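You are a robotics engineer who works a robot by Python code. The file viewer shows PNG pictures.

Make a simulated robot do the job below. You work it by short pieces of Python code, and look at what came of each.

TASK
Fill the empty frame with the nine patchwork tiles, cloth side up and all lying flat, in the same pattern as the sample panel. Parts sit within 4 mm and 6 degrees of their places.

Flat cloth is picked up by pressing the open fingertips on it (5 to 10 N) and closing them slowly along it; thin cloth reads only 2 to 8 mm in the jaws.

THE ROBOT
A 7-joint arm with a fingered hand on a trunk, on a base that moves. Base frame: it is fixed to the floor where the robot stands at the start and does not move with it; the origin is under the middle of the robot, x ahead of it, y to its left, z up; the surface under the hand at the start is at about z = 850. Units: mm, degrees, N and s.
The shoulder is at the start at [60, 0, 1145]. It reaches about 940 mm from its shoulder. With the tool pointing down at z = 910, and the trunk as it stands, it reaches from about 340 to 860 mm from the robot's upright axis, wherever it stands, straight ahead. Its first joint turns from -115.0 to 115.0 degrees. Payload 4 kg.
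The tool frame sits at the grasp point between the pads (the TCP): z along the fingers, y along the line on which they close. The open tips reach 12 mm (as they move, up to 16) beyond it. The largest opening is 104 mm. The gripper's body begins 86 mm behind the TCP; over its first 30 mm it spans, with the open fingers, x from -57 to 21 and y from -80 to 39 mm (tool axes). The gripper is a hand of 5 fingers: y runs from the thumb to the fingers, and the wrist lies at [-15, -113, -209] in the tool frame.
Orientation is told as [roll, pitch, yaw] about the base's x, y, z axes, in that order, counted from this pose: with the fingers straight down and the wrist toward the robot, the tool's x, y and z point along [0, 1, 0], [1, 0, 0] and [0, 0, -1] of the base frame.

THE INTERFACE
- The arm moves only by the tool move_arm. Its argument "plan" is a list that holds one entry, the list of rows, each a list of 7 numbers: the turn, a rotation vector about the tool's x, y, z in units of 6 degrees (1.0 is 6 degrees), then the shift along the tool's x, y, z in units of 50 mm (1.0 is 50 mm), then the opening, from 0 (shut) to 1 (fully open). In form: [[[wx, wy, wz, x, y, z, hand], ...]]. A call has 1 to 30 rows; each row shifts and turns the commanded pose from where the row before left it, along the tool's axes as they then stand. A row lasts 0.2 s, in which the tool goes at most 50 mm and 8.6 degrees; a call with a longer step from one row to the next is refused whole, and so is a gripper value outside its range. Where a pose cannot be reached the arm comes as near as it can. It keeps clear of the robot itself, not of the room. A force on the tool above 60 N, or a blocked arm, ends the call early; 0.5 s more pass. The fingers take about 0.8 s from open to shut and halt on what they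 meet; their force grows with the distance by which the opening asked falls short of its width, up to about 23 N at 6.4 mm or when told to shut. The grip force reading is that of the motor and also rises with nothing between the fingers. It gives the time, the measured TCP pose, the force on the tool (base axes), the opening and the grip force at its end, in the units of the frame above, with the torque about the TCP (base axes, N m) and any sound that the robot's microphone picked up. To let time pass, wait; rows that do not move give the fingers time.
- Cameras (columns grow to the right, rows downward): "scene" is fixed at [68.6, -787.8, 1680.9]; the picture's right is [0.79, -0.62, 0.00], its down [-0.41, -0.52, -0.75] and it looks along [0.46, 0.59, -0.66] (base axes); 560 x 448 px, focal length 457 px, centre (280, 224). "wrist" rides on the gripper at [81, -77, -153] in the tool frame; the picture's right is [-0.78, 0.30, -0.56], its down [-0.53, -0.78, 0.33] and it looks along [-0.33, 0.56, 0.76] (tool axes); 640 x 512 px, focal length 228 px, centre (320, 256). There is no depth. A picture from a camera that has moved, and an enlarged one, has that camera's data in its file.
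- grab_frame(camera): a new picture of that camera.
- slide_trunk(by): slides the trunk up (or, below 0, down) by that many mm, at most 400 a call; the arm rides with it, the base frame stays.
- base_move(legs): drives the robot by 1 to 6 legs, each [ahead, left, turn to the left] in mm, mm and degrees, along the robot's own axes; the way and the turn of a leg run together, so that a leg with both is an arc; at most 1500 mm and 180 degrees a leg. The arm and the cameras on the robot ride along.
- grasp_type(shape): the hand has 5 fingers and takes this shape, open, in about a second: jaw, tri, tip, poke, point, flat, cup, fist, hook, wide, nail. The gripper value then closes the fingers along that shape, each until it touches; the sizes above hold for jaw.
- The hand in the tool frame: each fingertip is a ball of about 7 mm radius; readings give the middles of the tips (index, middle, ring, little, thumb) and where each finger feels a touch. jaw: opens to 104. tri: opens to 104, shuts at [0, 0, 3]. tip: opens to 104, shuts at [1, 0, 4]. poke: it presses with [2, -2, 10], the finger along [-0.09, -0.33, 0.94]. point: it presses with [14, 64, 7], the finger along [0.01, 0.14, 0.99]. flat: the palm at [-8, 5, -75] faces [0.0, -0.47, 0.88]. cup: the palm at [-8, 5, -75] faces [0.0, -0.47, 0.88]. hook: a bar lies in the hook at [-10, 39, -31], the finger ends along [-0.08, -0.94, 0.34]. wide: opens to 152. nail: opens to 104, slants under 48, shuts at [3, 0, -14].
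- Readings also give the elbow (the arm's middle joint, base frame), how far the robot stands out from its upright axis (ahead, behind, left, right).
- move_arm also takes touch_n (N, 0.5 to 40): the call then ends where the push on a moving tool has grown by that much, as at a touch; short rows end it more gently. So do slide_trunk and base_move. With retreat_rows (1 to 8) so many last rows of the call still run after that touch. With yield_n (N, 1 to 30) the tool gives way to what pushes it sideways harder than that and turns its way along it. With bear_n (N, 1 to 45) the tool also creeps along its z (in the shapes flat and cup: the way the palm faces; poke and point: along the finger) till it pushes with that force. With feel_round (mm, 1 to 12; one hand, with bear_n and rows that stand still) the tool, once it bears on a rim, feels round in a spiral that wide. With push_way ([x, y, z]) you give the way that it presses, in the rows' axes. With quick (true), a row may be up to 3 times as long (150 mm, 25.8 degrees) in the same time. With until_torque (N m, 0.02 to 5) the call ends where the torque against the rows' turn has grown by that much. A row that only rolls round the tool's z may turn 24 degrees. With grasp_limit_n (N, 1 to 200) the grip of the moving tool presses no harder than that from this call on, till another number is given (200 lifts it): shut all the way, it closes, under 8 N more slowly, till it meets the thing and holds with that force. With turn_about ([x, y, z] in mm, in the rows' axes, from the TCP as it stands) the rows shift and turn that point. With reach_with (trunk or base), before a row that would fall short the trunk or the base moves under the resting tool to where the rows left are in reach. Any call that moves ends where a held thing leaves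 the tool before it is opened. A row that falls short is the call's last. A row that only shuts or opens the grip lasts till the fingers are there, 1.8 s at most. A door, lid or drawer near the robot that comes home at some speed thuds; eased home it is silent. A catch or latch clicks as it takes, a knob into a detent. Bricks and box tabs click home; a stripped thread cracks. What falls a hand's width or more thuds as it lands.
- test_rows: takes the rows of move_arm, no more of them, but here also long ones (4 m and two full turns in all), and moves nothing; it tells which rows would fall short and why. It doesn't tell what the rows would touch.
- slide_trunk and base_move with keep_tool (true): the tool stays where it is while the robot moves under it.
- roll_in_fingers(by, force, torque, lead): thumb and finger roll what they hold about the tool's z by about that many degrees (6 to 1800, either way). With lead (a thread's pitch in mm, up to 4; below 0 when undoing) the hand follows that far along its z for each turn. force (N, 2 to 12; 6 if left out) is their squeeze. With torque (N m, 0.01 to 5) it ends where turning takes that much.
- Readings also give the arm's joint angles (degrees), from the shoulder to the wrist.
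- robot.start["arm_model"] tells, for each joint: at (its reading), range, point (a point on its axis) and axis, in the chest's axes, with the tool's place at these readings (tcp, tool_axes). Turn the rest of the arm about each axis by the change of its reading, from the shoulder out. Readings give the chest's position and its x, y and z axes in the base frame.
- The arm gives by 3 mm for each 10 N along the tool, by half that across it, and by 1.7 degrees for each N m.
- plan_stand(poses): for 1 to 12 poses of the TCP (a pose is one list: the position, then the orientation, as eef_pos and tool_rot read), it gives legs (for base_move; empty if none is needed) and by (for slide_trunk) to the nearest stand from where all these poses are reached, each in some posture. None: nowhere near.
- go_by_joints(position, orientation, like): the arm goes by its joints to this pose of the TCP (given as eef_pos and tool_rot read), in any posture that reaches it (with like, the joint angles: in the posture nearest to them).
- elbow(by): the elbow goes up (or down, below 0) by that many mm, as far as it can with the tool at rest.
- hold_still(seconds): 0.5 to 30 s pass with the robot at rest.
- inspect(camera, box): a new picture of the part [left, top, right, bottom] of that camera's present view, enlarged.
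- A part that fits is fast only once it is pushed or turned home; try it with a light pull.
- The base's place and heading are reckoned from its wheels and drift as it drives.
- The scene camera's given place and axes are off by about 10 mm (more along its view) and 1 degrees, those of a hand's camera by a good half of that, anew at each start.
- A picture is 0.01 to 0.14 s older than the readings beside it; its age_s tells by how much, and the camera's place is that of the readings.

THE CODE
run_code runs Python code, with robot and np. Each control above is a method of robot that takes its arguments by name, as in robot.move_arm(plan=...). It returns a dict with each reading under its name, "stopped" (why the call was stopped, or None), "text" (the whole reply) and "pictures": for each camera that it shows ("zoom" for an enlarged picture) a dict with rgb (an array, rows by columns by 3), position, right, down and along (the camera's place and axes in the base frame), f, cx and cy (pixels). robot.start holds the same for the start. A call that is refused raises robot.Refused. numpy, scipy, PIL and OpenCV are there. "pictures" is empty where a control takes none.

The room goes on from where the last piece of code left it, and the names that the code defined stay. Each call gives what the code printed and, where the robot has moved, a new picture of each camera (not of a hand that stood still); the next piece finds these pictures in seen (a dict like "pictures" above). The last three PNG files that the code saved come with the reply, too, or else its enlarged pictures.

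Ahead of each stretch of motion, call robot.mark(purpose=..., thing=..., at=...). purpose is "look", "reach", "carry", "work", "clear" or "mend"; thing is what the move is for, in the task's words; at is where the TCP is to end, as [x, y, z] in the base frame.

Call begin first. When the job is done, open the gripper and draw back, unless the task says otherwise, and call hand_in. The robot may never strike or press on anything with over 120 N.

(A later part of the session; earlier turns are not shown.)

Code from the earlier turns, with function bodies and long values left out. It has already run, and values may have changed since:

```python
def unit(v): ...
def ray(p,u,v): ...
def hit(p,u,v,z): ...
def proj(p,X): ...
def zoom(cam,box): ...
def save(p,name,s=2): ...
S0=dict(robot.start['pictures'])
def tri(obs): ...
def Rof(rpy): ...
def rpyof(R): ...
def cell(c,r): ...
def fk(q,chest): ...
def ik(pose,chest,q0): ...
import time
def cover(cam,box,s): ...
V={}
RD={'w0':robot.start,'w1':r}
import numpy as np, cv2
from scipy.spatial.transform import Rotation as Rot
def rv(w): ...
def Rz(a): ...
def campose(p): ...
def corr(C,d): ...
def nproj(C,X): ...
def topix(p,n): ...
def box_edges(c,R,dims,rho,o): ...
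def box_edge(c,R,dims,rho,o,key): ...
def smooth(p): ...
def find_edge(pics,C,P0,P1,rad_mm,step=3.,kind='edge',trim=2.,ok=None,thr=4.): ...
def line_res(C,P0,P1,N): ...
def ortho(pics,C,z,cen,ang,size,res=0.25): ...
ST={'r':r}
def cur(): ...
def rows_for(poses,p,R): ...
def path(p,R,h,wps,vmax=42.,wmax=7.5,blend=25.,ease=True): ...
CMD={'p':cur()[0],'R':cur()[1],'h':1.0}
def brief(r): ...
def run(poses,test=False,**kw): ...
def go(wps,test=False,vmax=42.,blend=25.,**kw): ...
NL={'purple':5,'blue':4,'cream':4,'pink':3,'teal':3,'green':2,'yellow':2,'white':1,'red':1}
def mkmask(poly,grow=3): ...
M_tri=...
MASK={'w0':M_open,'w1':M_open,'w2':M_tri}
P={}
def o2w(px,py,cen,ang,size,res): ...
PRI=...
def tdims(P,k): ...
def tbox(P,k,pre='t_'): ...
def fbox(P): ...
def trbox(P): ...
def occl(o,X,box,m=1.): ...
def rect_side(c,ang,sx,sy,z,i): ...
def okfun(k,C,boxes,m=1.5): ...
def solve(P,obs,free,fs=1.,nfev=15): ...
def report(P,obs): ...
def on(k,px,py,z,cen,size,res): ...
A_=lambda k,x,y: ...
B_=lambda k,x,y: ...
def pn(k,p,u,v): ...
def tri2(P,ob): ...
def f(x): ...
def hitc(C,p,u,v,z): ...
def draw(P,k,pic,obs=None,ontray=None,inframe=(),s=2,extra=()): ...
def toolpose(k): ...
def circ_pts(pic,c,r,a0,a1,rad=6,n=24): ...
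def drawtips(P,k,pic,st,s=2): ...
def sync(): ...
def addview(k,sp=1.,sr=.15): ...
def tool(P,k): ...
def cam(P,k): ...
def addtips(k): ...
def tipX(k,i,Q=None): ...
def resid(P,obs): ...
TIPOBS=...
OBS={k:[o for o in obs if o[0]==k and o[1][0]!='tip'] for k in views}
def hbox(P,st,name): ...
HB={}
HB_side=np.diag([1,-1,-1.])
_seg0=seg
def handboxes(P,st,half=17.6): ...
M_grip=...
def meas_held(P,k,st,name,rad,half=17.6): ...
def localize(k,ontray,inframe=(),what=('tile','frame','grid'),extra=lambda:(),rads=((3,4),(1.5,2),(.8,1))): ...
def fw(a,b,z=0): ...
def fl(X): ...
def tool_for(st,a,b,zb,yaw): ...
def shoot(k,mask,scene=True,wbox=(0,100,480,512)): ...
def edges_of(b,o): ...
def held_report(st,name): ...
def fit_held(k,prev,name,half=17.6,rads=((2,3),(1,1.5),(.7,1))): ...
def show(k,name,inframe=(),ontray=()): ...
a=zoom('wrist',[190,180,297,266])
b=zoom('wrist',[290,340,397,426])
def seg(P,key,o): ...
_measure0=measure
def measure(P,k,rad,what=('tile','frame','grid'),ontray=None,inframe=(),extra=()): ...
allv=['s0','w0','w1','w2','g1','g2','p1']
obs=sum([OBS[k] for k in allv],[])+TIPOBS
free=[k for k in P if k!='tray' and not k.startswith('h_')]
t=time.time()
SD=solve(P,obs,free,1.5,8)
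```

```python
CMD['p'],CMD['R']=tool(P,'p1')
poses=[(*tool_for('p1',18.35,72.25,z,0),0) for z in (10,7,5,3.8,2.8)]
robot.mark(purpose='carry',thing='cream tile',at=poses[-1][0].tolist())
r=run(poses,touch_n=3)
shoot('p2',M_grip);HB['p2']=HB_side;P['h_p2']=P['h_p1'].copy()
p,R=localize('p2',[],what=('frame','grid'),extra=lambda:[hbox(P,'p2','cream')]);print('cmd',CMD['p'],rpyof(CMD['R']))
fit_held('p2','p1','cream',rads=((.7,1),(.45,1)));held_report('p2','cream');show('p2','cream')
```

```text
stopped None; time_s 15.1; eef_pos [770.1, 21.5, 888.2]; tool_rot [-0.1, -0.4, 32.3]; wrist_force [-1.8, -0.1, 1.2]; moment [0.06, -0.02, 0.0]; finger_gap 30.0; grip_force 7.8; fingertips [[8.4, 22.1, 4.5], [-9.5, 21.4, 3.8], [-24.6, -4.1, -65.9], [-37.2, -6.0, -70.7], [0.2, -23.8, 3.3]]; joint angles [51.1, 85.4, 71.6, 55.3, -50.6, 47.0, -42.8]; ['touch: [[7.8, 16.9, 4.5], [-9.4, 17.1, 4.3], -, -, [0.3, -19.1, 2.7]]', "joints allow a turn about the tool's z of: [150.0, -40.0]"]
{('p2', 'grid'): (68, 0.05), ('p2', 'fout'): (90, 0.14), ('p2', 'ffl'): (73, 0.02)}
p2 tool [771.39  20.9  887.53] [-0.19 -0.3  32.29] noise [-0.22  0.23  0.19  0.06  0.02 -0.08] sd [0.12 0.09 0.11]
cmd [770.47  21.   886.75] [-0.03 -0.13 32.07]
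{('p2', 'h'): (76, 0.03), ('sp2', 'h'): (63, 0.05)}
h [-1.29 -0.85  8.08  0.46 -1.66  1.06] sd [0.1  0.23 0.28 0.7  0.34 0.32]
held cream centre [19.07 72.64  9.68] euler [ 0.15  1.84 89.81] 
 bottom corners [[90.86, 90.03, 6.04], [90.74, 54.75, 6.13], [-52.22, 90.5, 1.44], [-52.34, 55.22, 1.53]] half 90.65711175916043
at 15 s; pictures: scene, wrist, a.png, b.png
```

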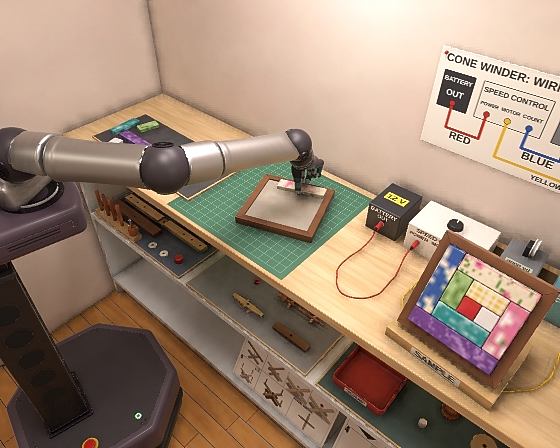

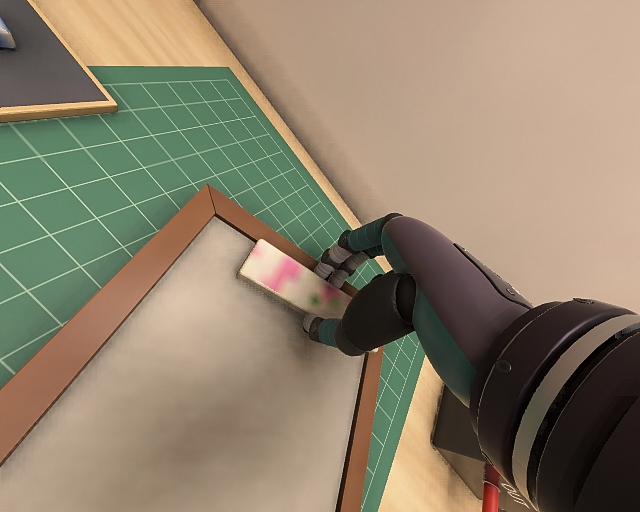

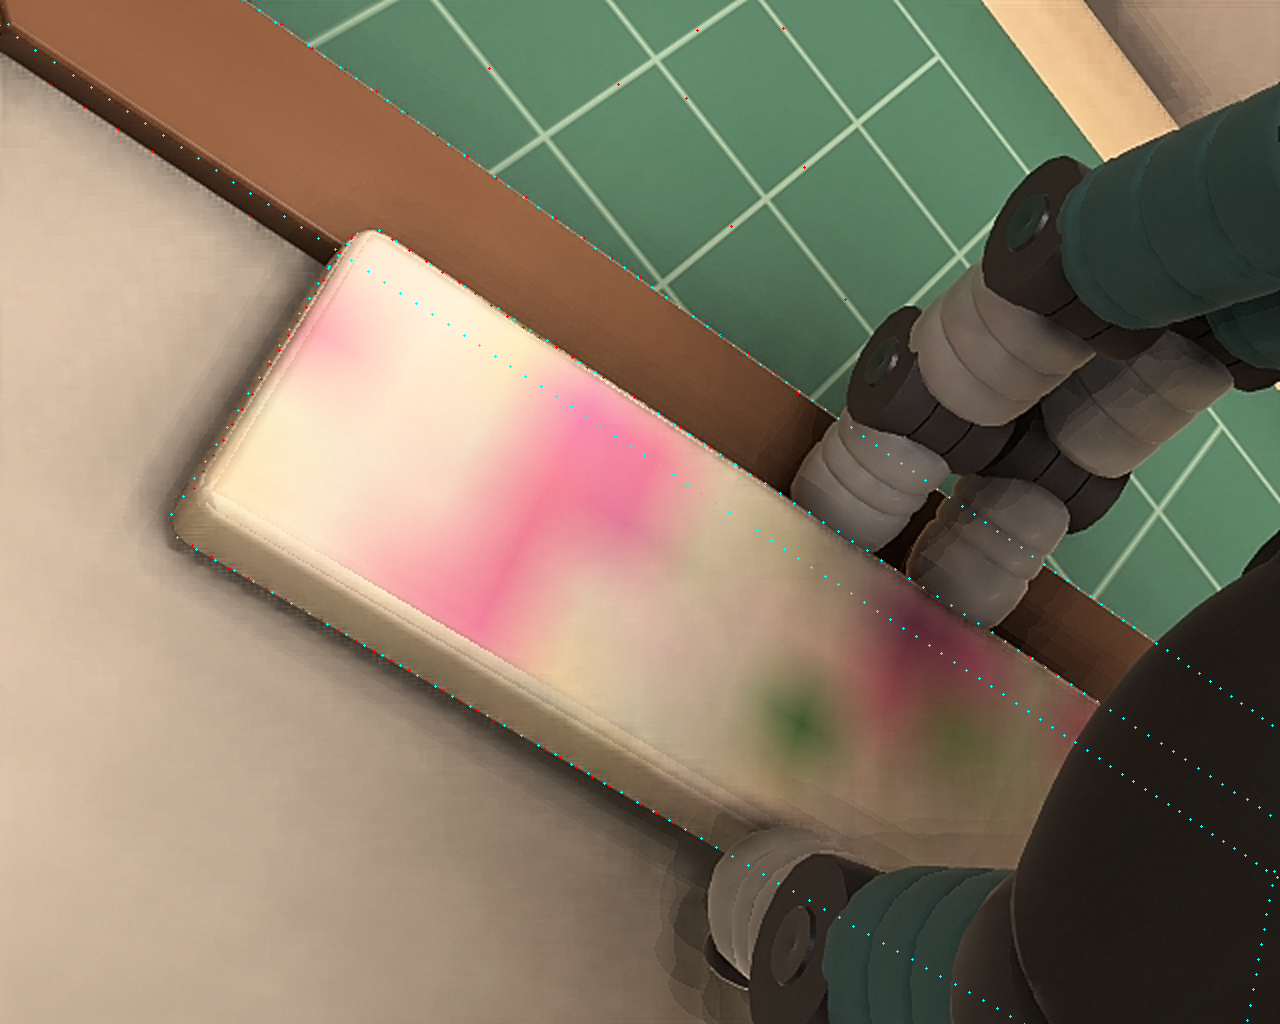

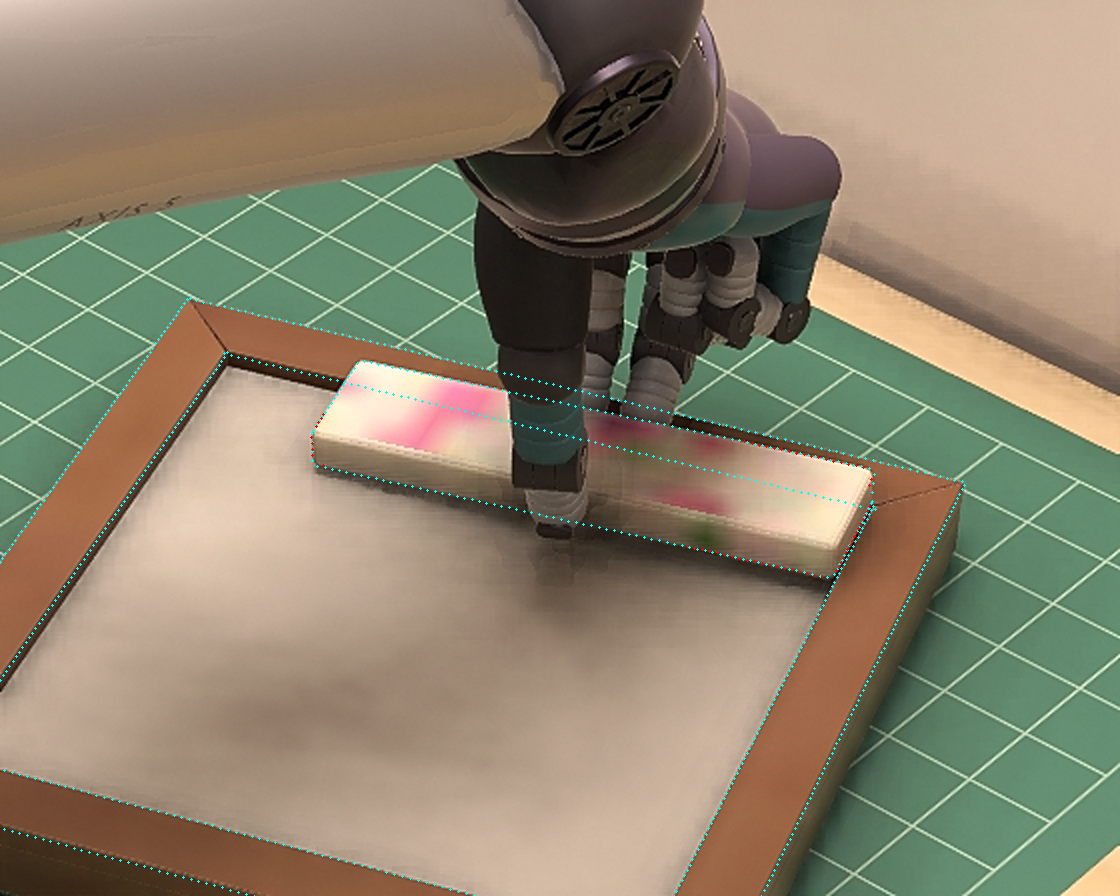

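```python
p,R=tool(P,'p2');CMD['p'],CMD['R']=p,R
def fvec(a,b,z): return fw(a,b,z)-fw(0,0,0)
q=p+fvec(-1.3,-0.4,0)
robot.mark(purpose='mend',thing='cream tile',at=q.tolist())
r=run([(q,R,0),(q+[0,0,-.5],R,0)])
shoot('p3',M_grip);HB['p3']=HB_side;P['h_p3']=P['h_p2'].copy()
p,R=localize('p3',[],what=('frame','grid'),extra=lambda:[hbox(P,'p3','cream')]);print('err',fl(p)-fl(CMD['p']))
fit_held('p3','p2','cream',rads=((1.2,1.5),(.6,1),(.45,1)));held_report('p3','cream');show('p3','cream')
```

```text
stopped None; time_s 15.8; eef_pos [770.1, 22.4, 887.2]; tool_rot [-0.1, -0.4, 32.3]; wrist_force [-0.4, 0.7, -0.3]; moment [-0.03, -0.01, -0.02]; finger_gap 30.0; grip_force 7.8; fingertips [[8.4, 22.1, 4.5], [-9.5, 21.4, 3.8], [-24.6, -4.1, -65.9], [-37.2, -6.0, -70.7], [0.2, -23.8, 3.3]]; joint angles [51.3, 85.3, 71.5, 55.8, -50.7, 46.7, -42.6]; ['touch: [[8.1, 17.6, 3.5], [-9.0, 16.6, 3.7], -, -, [0.0, -18.4, 2.5]]', "joints allow a turn about the tool's z of: [150.0, -40.0]"]
{('p3', 'grid'): (69, 0.06), ('p3', 'fout'): (89, 0.13), ('p3', 'ffl'): (73, 0.02)}
p3 tool [770.7  21.8 887.5] [-0.21 -0.32 32.29] noise [ 0.53 -0.15  1.09 -0.   -0.01 -0.04] sd [0.12 0.09 0.11]
err [0.18 0.28 0.47]
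{('p3', 'h'): (76, 0.04), ('sp3', 'h'): (62, 0.04)}
h [-1.38 -0.62  8.28  0.6  -0.87  0.89] sd [0.11 0.25 0.29 0.7  0.36 0.34]
held cream centre [18.03 72.76  9.45] euler [ 0.27  1.08 89.98] 
 bottom corners [[89.71, 90.35, 4.82], [89.7, 55.07, 4.99], [-53.42, 90.39, 2.12], [-53.43, 55.1, 2.28]] half 90.65711175916043
at 16 s; pictures: scene, wrist, a.png, b.png
```

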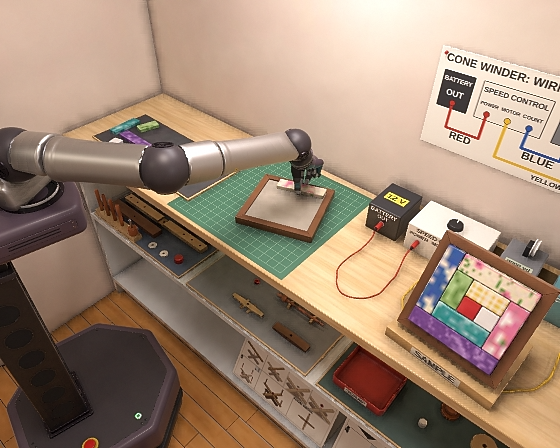

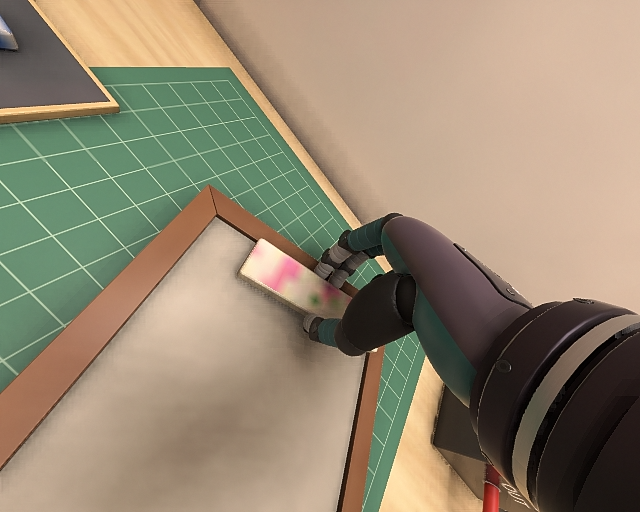

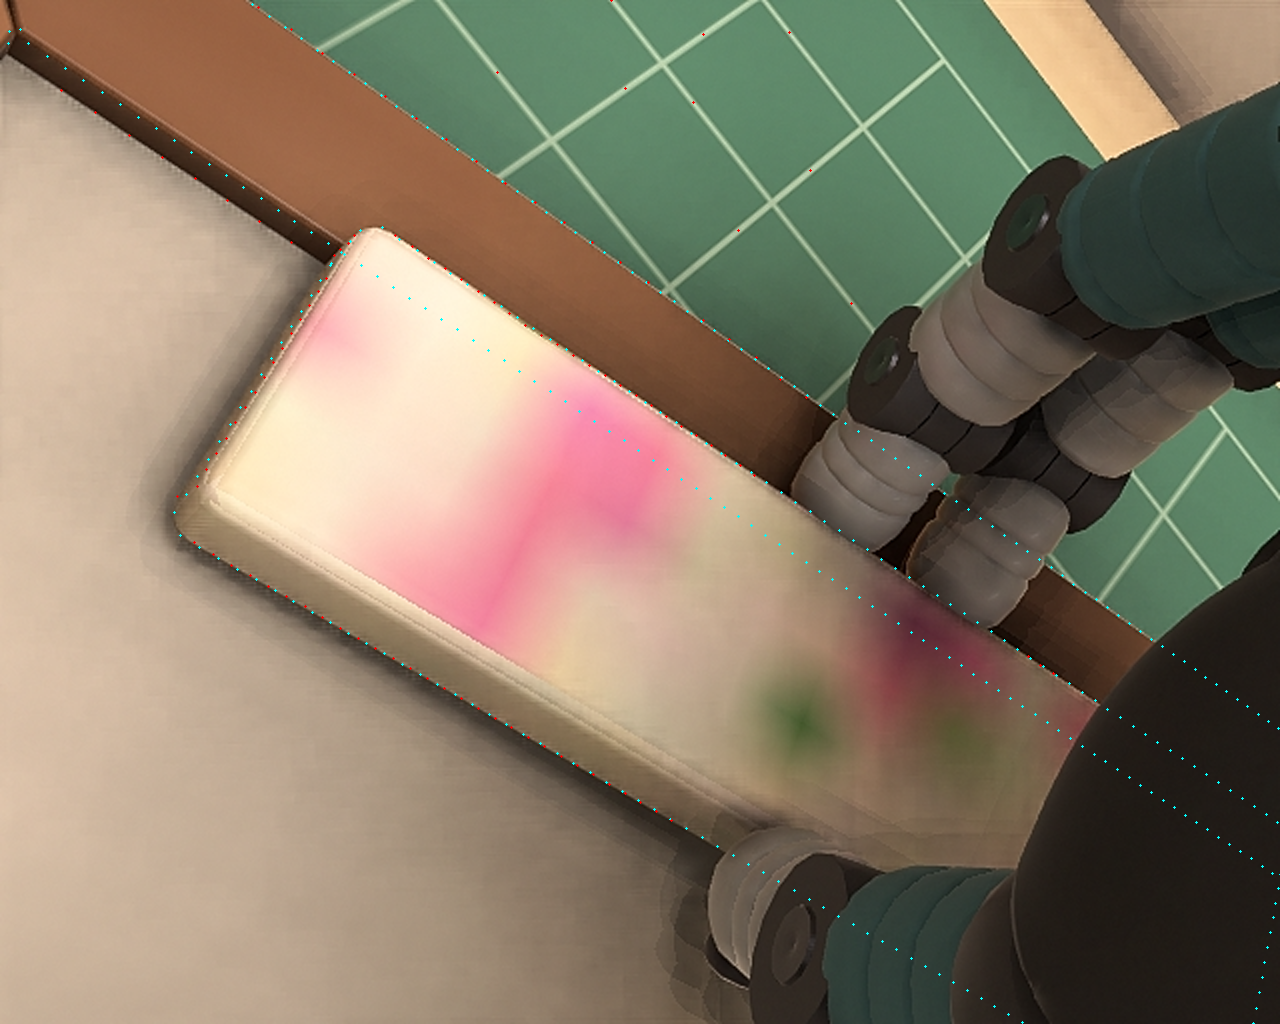

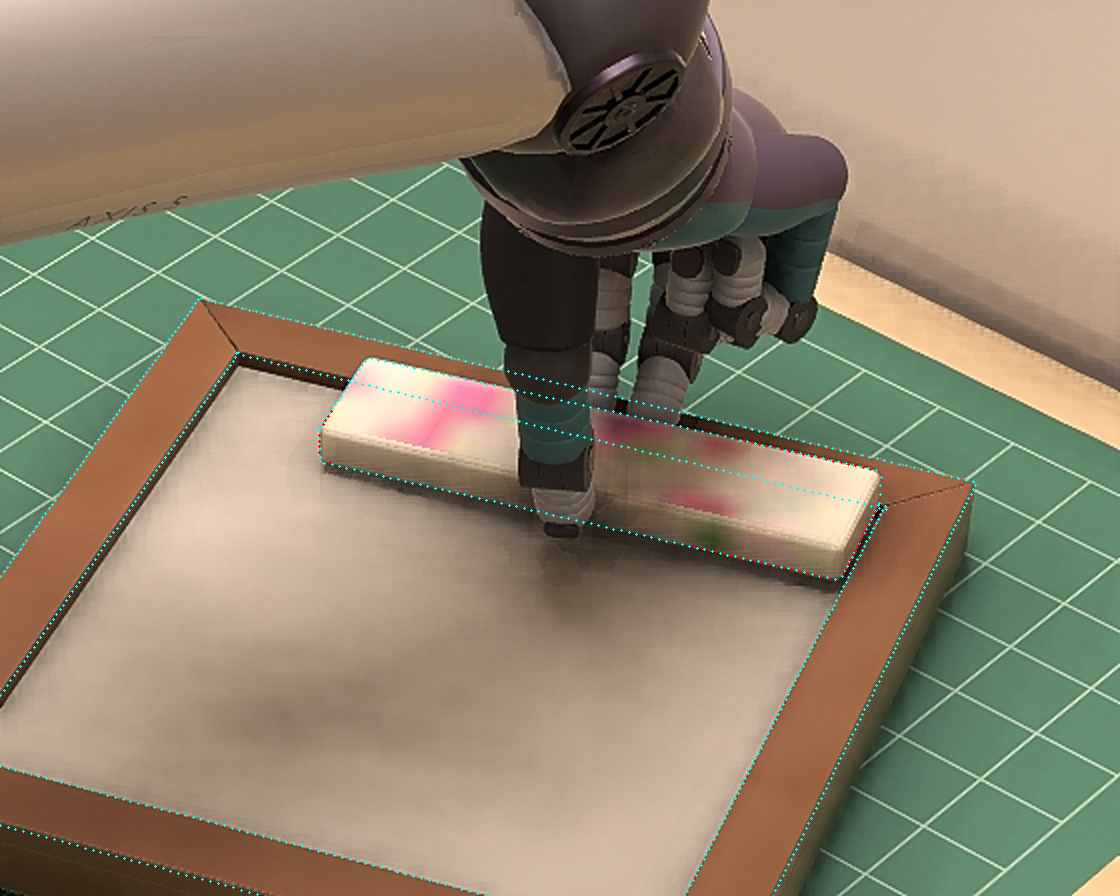

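```python
p,R=tool(P,'p3');CMD['p'],CMD['R']=p,R
q=p+fvec(0,-0.35,-1.2)
robot.mark(purpose='clear',thing='cream tile',at=(q+[0,0,35]).tolist())
r=run([(q,R,0),(q,R,0),(q,R,0.36),(q,R,0.42),(q+[0,0,8],R,0.44),(q+[0,0,25],R,0.46),(q+[0,0,35],R,0.46)])
shoot('r1',M_tri)
P['f_cream']=np.array([*fw(18.0,72.4)[:2],P['frame'][2]+90])
p,R=localize('r1',[],what=('frame','grid'),extra=lambda:[tbox(P,'cream','f_')]);print('err',fl(p)-fl(CMD['p']))
def fit_placed(k,names,inframe,rads=((1.5,2),(.8,1),(.5,1)),half=24):
    # only the upper silhouette edges and edges not hidden by the rim
    for rad,fs in rads:
        o=[]
        for kk in (k,'s'+k):
            if kk not in V: continue
            C=cam(P,kk);f=P['frame']
            rails=[(fw(a*(f[3]+f[4])/4,b*(f[3]+f[4])/4,f[5]-3),Rz(f[2]),np.array([(f[4]-f[3])/2 if b else f[4],(f[4]-f[3])/2 if a else f[4],6])) for a,b in((1,0),(-1,0),(0,1),(0,-1))]
            for n in names:
                b=tbox(P,n,'f_');oc=rails+[tbox(P,m,'f_') for m in inframe if m!=n]+(handboxes(P,k,half) if kk[0]=='s' else [])
                for e in box_edges(*b,P['tile'][3],C[0]):
                    N=find_edge(V[kk],C,*seg(P,('f_',n,e),C[0]),rad,ok=okfun(kk,C,oc,0.),step=2.5,trim=1.5)
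                    if len(N)>=2:o.append((kk,('f_',n,e),N))
        SD=solve(P,o,['f_'+n for n in names],fs)
    report(P,o);OBS['h'+k]=o
    for n in names: print(n,placed(n),'sd',SD['f_'+n])
def placed(n):
    c,Rt,d=tbox(P,n,'f_');cor=np.array([fl(c+Rt@(d/2*[sx,sy,0]))[:2] for sx in(-1,1) for sy in(-1,1)])
    return 'centre %s ang %.2f a[%.2f %.2f] b[%.2f %.2f]'%(fl(c)[:2],(P['f_'+n][2]-P['frame'][2]+45)%90-45,cor[:,0].min(),cor[:,0].max(),cor[:,1].min(),cor[:,1].max())
fit_placed('r1',['cream'],['cream']);show('r1',None,['cream'])
```

```text
stopped None; time_s 18.3; eef_pos [769.8, 21.4, 920.5]; tool_rot [-0.1, -0.4, 32.3]; wrist_force [-0.6, -0.1, -0.4]; moment [0.04, -0.01, 0.0]; finger_gap 47.9; grip_force 0.1; fingertips [[9.3, 31.4, 3.8], [-9.5, 31.3, 4.2], [-25.2, -6.6, -56.2], [-36.2, -8.0, -62.1], [0.3, -31.4, 2.8]]; joint angles [51.6, 82.0, 72.0, 56.6, -49.2, 48.7, -41.4]; ["joints allow a turn about the tool's z of: [150.0, -40.0]"]
{('r1', 'grid'): (83, 0.07), ('r1', 'fout'): (107, 0.15), ('r1', 'ffl'): (80, 0.02)}
r1 tool [770.02  22.13 920.53] [-0.2  -0.3  32.31] noise [ 0.59  0.04 -0.49 -0.05 -0.03 -0.08] sd [0.14 0.1  0.12]
err [-0.64 -0.07 -0.77]
{('r1', 'f_'): (86, 0.15), ('sr1', 'f_'): (100, 0.86)}
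cream centre [17.85 72.9 ] ang 0.73 a[-53.94 89.65] b[54.34 91.46] sd [0.14 0.13 0.23]
at 18 s; pictures: scene, wrist, a.png, b.png
```

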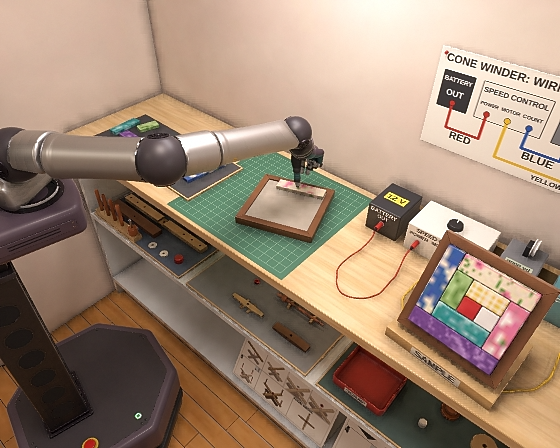

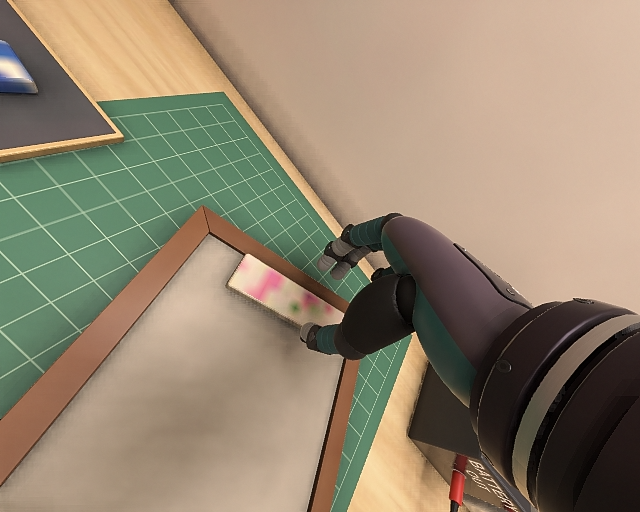

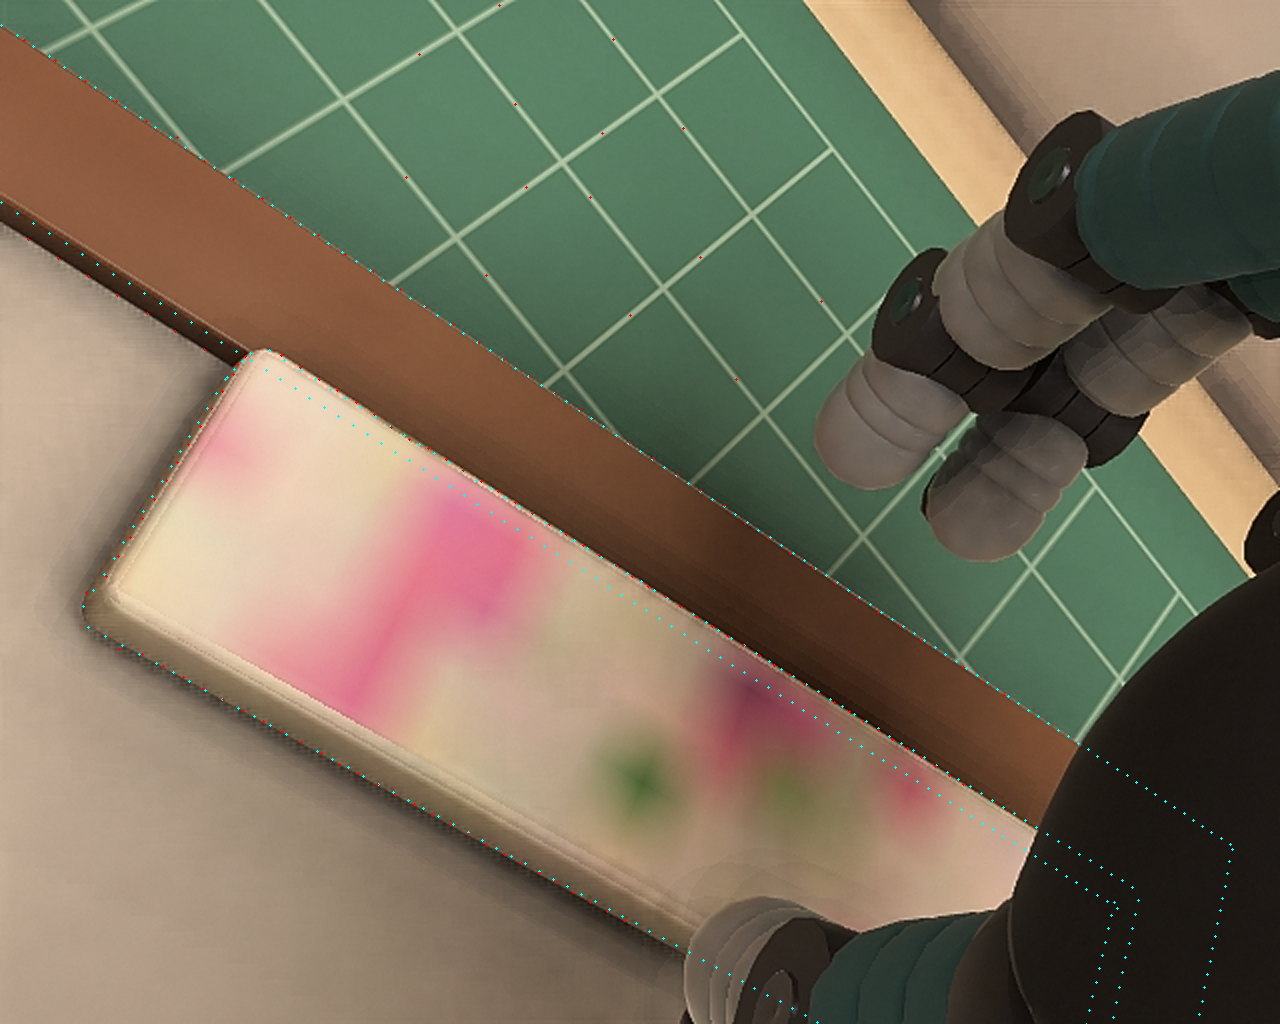

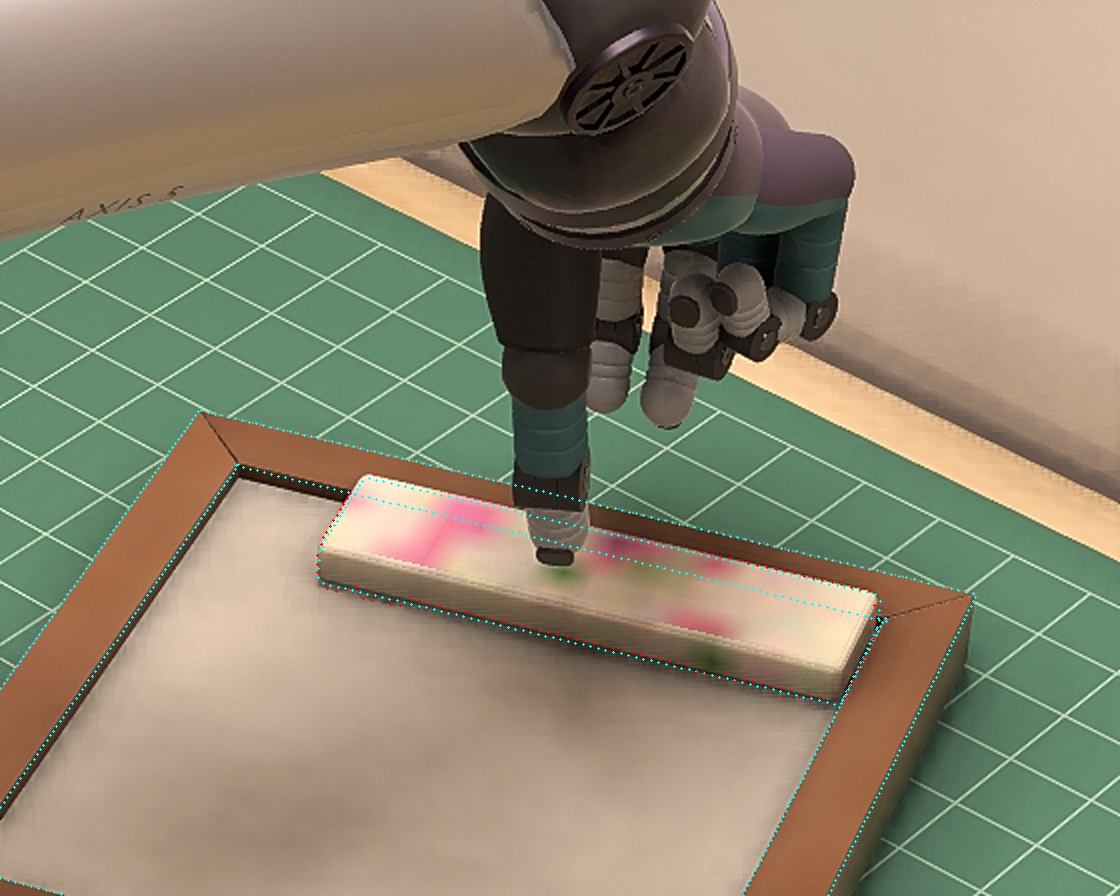

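```python
def tbox(P,k,pre='t_'):
    v=P[pre+k];x,y,a=v[:3]; z=(P['ztray'][0] if pre=='t_' else P['frame'][6])+P['tile'][2]/2
    if len(v)>3: return np.array([x,y,z+v[3]]),Rz(a)@rv([v[4],v[5],0]),tdims(P,k)
    return np.array([x,y,z]),Rz(a),tdims(P,k)
def placed(n):
    c,Rt,d=tbox(P,n,'f_');cor=np.array([fl(c+Rt@(d/2*[sx,sy,-1])) for sx in(-1,1) for sy in(-1,1)])
    return 'centre %s ang %.2f a[%.2f %.2f] b[%.2f %.2f] corners %s'%(fl(c)[:2],(P['f_'+n][2]-P['frame'][2]+45)%90-45,cor[:,0].min(),cor[:,0].max(),cor[:,1].min(),cor[:,1].max(),cor.round(1).tolist())
P['f_cream']=np.r_[P['f_cream'],0.5,0,0]
fit_placed('r1',['cream'],['cream']);show('r1',None,['cream'])
save(zoom('scene',[280,165,340,213]),'c.png')
```

```text
{('r1', 'f_'): (84, 0.05), ('sr1', 'f_'): (100, 0.08)}
cream centre [17.97 72.02] ang 0.59 a[-53.81 89.69] b[53.58 90.34] corners [[89.3, 90.3, 1.2], [89.7, 55.1, 1.6], [-53.8, 88.9, 2.0], [-53.4, 53.6, 2.4]] sd [0.19 0.14 0.32 0.29 0.96 0.4 ]
at 18 s; pictures: a.png, b.png, c.png
```

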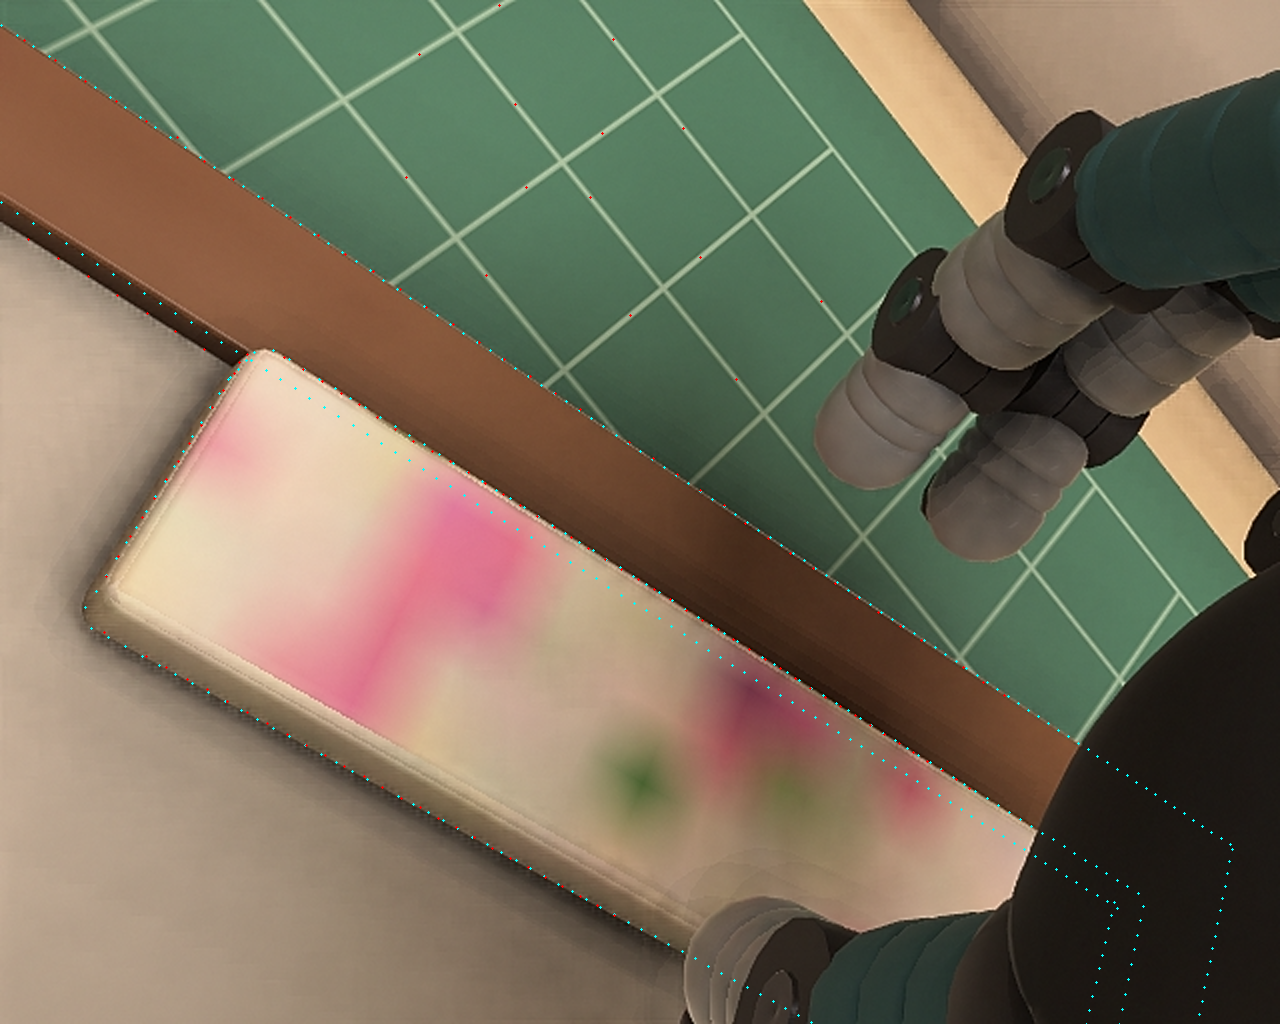

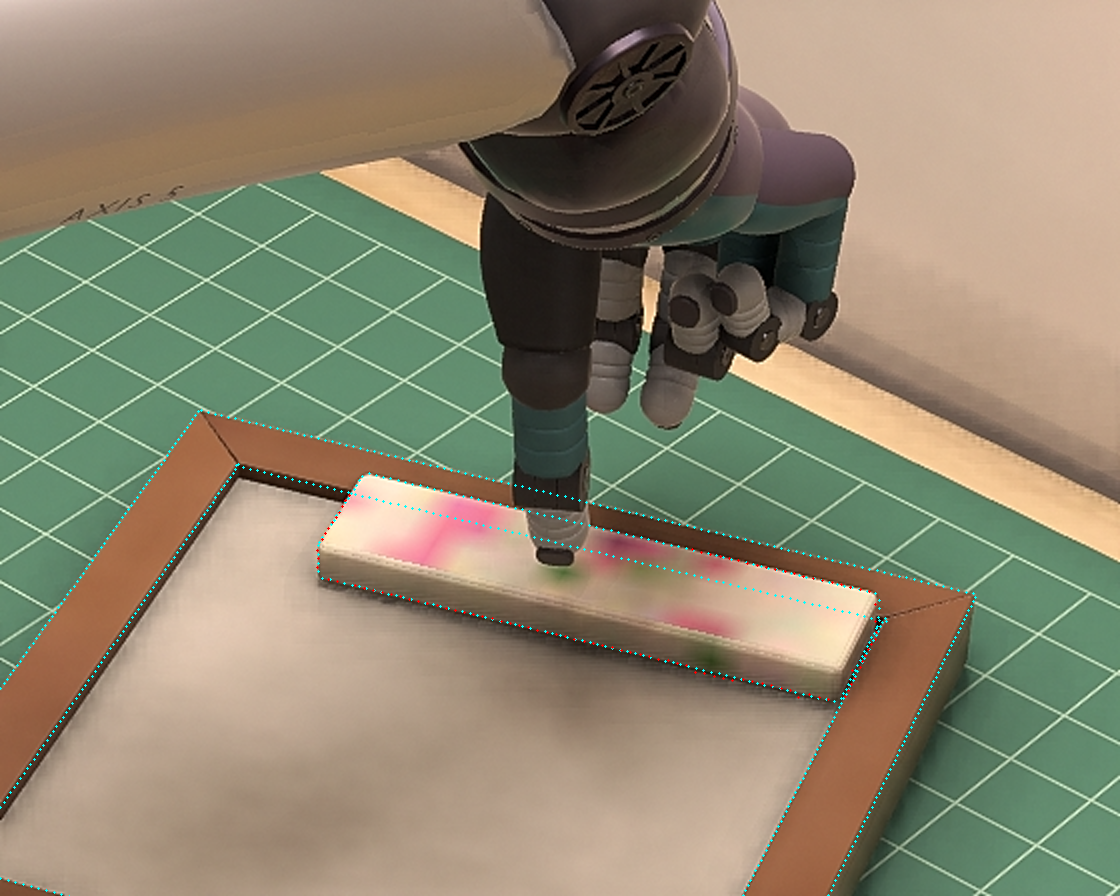

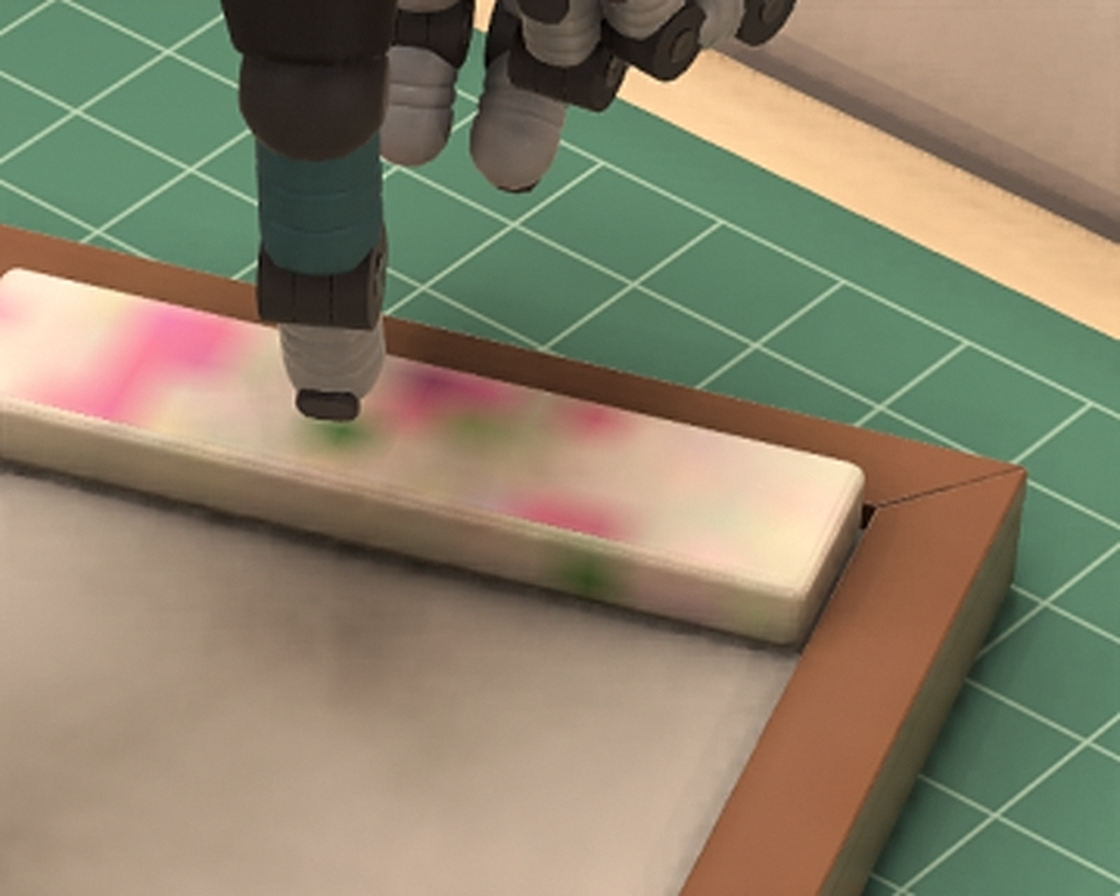

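```python
ZB0=1.6
def flat_prior(n):
    PRI['f_'+n]=(np.array([0,0,0,ZB0,0,0.]),np.array([1e5,1e5,1e5,.2,.15,.1]))
flat_prior('cream');fit_placed('r1',['cream'],['cream'],rads=((.6,1),))
ontray=[n for n in NL if n!='cream'];inframe=['cream']
ZG=872.6
def gpose(n,yaw,dz=0):
    x,y,a=P['t_'+n];yy=a+90*np.round((yaw-a)/90)
    R=Rof([0,0,yy]);return np.array([x,y,ZG+dz])+R@[0.3,0.3,0],R
def approach(n,yaw,k,op=0.5,zt=925,mid=None):
    g,Rg=gpose(n,yaw,5);p=CMD['p']
    wps=([(np.array([p[0],p[1],zt]),CMD['R'],CMD['h'])] if p[2]<zt-15 else [])+(mid or [])+[(np.array([g[0],g[1],zt]),Rg,op),(g+[0,0,14],Rg,op),(g,Rg,op)]
    t=go(wps,test=True).split('\n')[0];print(t)
    assert t.startswith('every row')
    robot.mark(purpose='reach',thing=n+' tile',at=gpose(n,yaw)[0].tolist())
    go(wps)
    shoot(k,M_tri,wbox=(0,60,480,512))
    p,R=localize(k,ontray,what=('tile','grid'),rads=((4,5),(2,2),(.8,1)));print('err',p-CMD['p'],rpyof(R)-rpyof(CMD['R']))
    CMD['p'],CMD['R']=p,R
    save(draw(P,k,V[k][0],OBS[k],ontray),'a.png',1)
CMD['p'],CMD['R']=tool(P,'r1')
approach('purple',10,'a_pu')
```

```text
{('r1', 'f_'): (84, 0.06), ('sr1', 'f_'): (100, 0.26)}
cream centre [17.92 72.03] ang 0.38 a[-53.77 89.61] b[53.92 90.14] corners [[89.4, 90.1, 1.6], [89.6, 54.9, 1.7], [-53.8, 89.2, 1.7], [-53.5, 53.9, 1.7]] sd [0.13 0.12 0.18 0.17 0.15 0.1 ]
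every row is in reach
stopped None; time_s 23.0; eef_pos [507.6, 560.9, 879.9]; tool_rot [0.2, 0.1, 10.3]; wrist_force [0.7, -0.1, -0.2]; moment [-0.02, 0.02, 0.02]; finger_gap 50.7; grip_force 0.0; fingertips [[9.4, 32.8, 3.9], [-7.6, 32.6, 3.8], [-25.2, -6.6, -56.2], [-36.2, -8.0, -62.1], [-0.3, -33.2, 2.9]]; joint angles [-75.4, 50.7, -34.3, 106.0, -13.4, 1.8, 61.2]; ["joints allow a turn about the tool's z of: [160.0, -50.0]"]
{('a_pu', 't_'): (371, 0.06)}
a_pu tool [508.64 559.96 879.62] [ 0.16  0.22 10.31] noise [ 0.4  -0.36 -0.05  0.05  0.02  0.04] sd [0.06 0.06 0.1 ]
err [2.34 1.29 2.02] [ 0.16  0.22 -0.01]
at 23 s; pictures: scene, wrist, a.png
```

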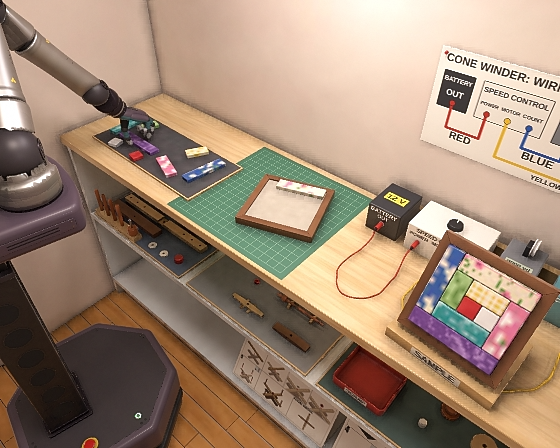

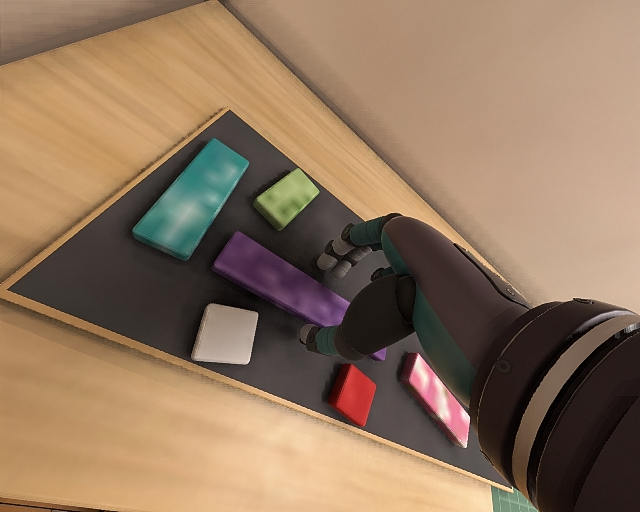

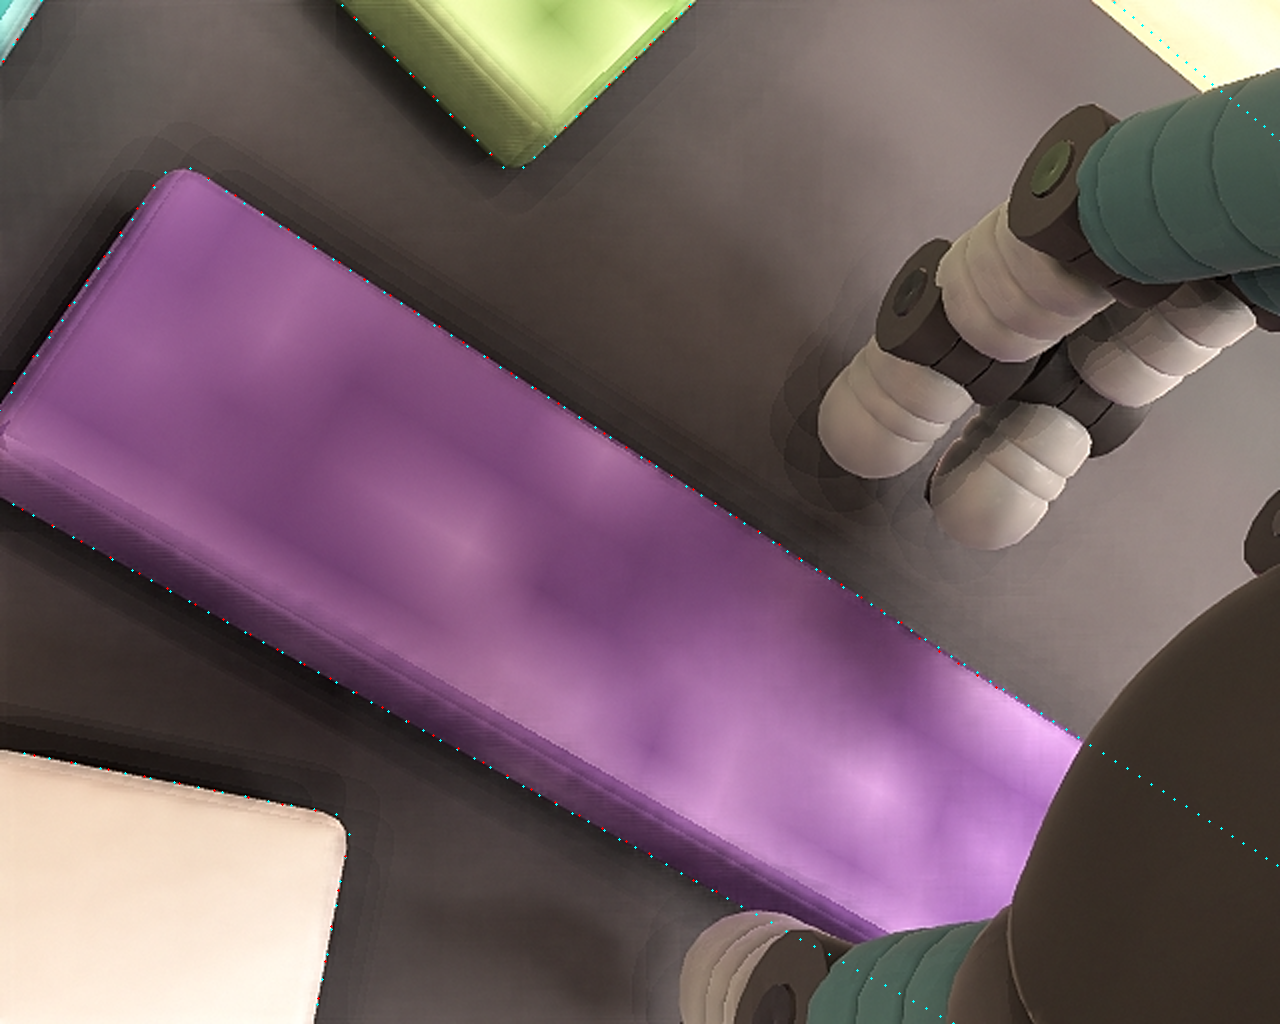

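```python
def grip(n,yaw,k,dz=0.,base=None,half=17.6,op=0.44,mask=None):
    g,Rg=gpose(n,yaw,dz)
    run([((g+CMD['p'])/2+[0,0,0],Rg,CMD['h']),(g,Rg,CMD['h']),(g,Rg,op),(g,Rg,0.0),(g,Rg,0.0)],grasp_limit_n=8)
    ontray.remove(n)
    shoot(k,M_grip if mask is None else mask,wbox=(0,60,480,512))
    HB[k]=HB_side if base is None else base;P['h_'+k]=np.array([-.6,-.6,7.8,0,0,0.])
    what=('tile','grid')
    p,R=localize(k,ontray,what=what,extra=lambda:[hbox(P,k,n)],rads=((3,4),(1.5,2),(.8,1)));print('err',p-CMD['p'],rpyof(R)-rpyof(CMD['R']))
    P['h_'+k][2]=p[2]-(P['ztray'][0]+P['tile'][2]/2)
    fit_held(k,k,n,half)
    c,Rt,_=hbox(P,k,n);print('tile',c,Rot.from_matrix(Rt).as_euler('xyz',degrees=True))
    CMD['p'],CMD['R']=p,R;show(k,n,(),ontray)
ZG=872.9
grip('purple',10,'g_pu')
```

```text
stopped None; time_s 25.5; eef_pos [505.3, 558.4, 873.5]; tool_rot [0.2, 0.1, 10.3]; wrist_force [0.4, -0.4, 0.6]; moment [0.03, 0.0, -0.01]; finger_gap 32.1; grip_force 8.0; fingertips [[8.0, 22.7, 4.6], [-9.0, 22.5, 3.0], [-25.8, -6.8, -60.1], [-35.9, -6.2, -66.6], [-0.3, -24.0, 2.7]]; joint angles [-75.9, 51.7, -34.6, 106.4, -13.0, 0.8, 61.6]; ['mean force: [-0.05, -0.2, 0.11]', 'touch: [[7.7, 18.1, 3.9], [-9.0, 16.9, 4.1], -, -, [0.8, -17.6, 3.3]]', "joints allow a turn about the tool's z of: [160.0, -360.0]"]
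{('g_pu', 't_'): (278, 0.06)}
g_pu tool [505.93 558.44 873.37] [ 0.15  0.23 10.32] noise [ 0.27 -0.51  0.12 -0.06  0.09 -0.  ] sd [0.07 0.06 0.1 ]
err [-0.37 -0.22  0.47] [ 0.15  0.23 -0.  ]
{('g_pu', 'h'): (104, 0.02), ('sg_pu', 'h'): (89, 0.19)}
h [-0.14 -0.17  7.6   1.06  0.26  0.17] sd [0.1  0.25 0.46 0.81 0.36 0.18]
tile [505.76 558.29 865.76] [  1.29  -0.41 100.15]
at 25 s; pictures: scene, wrist, a.png, b.png
```

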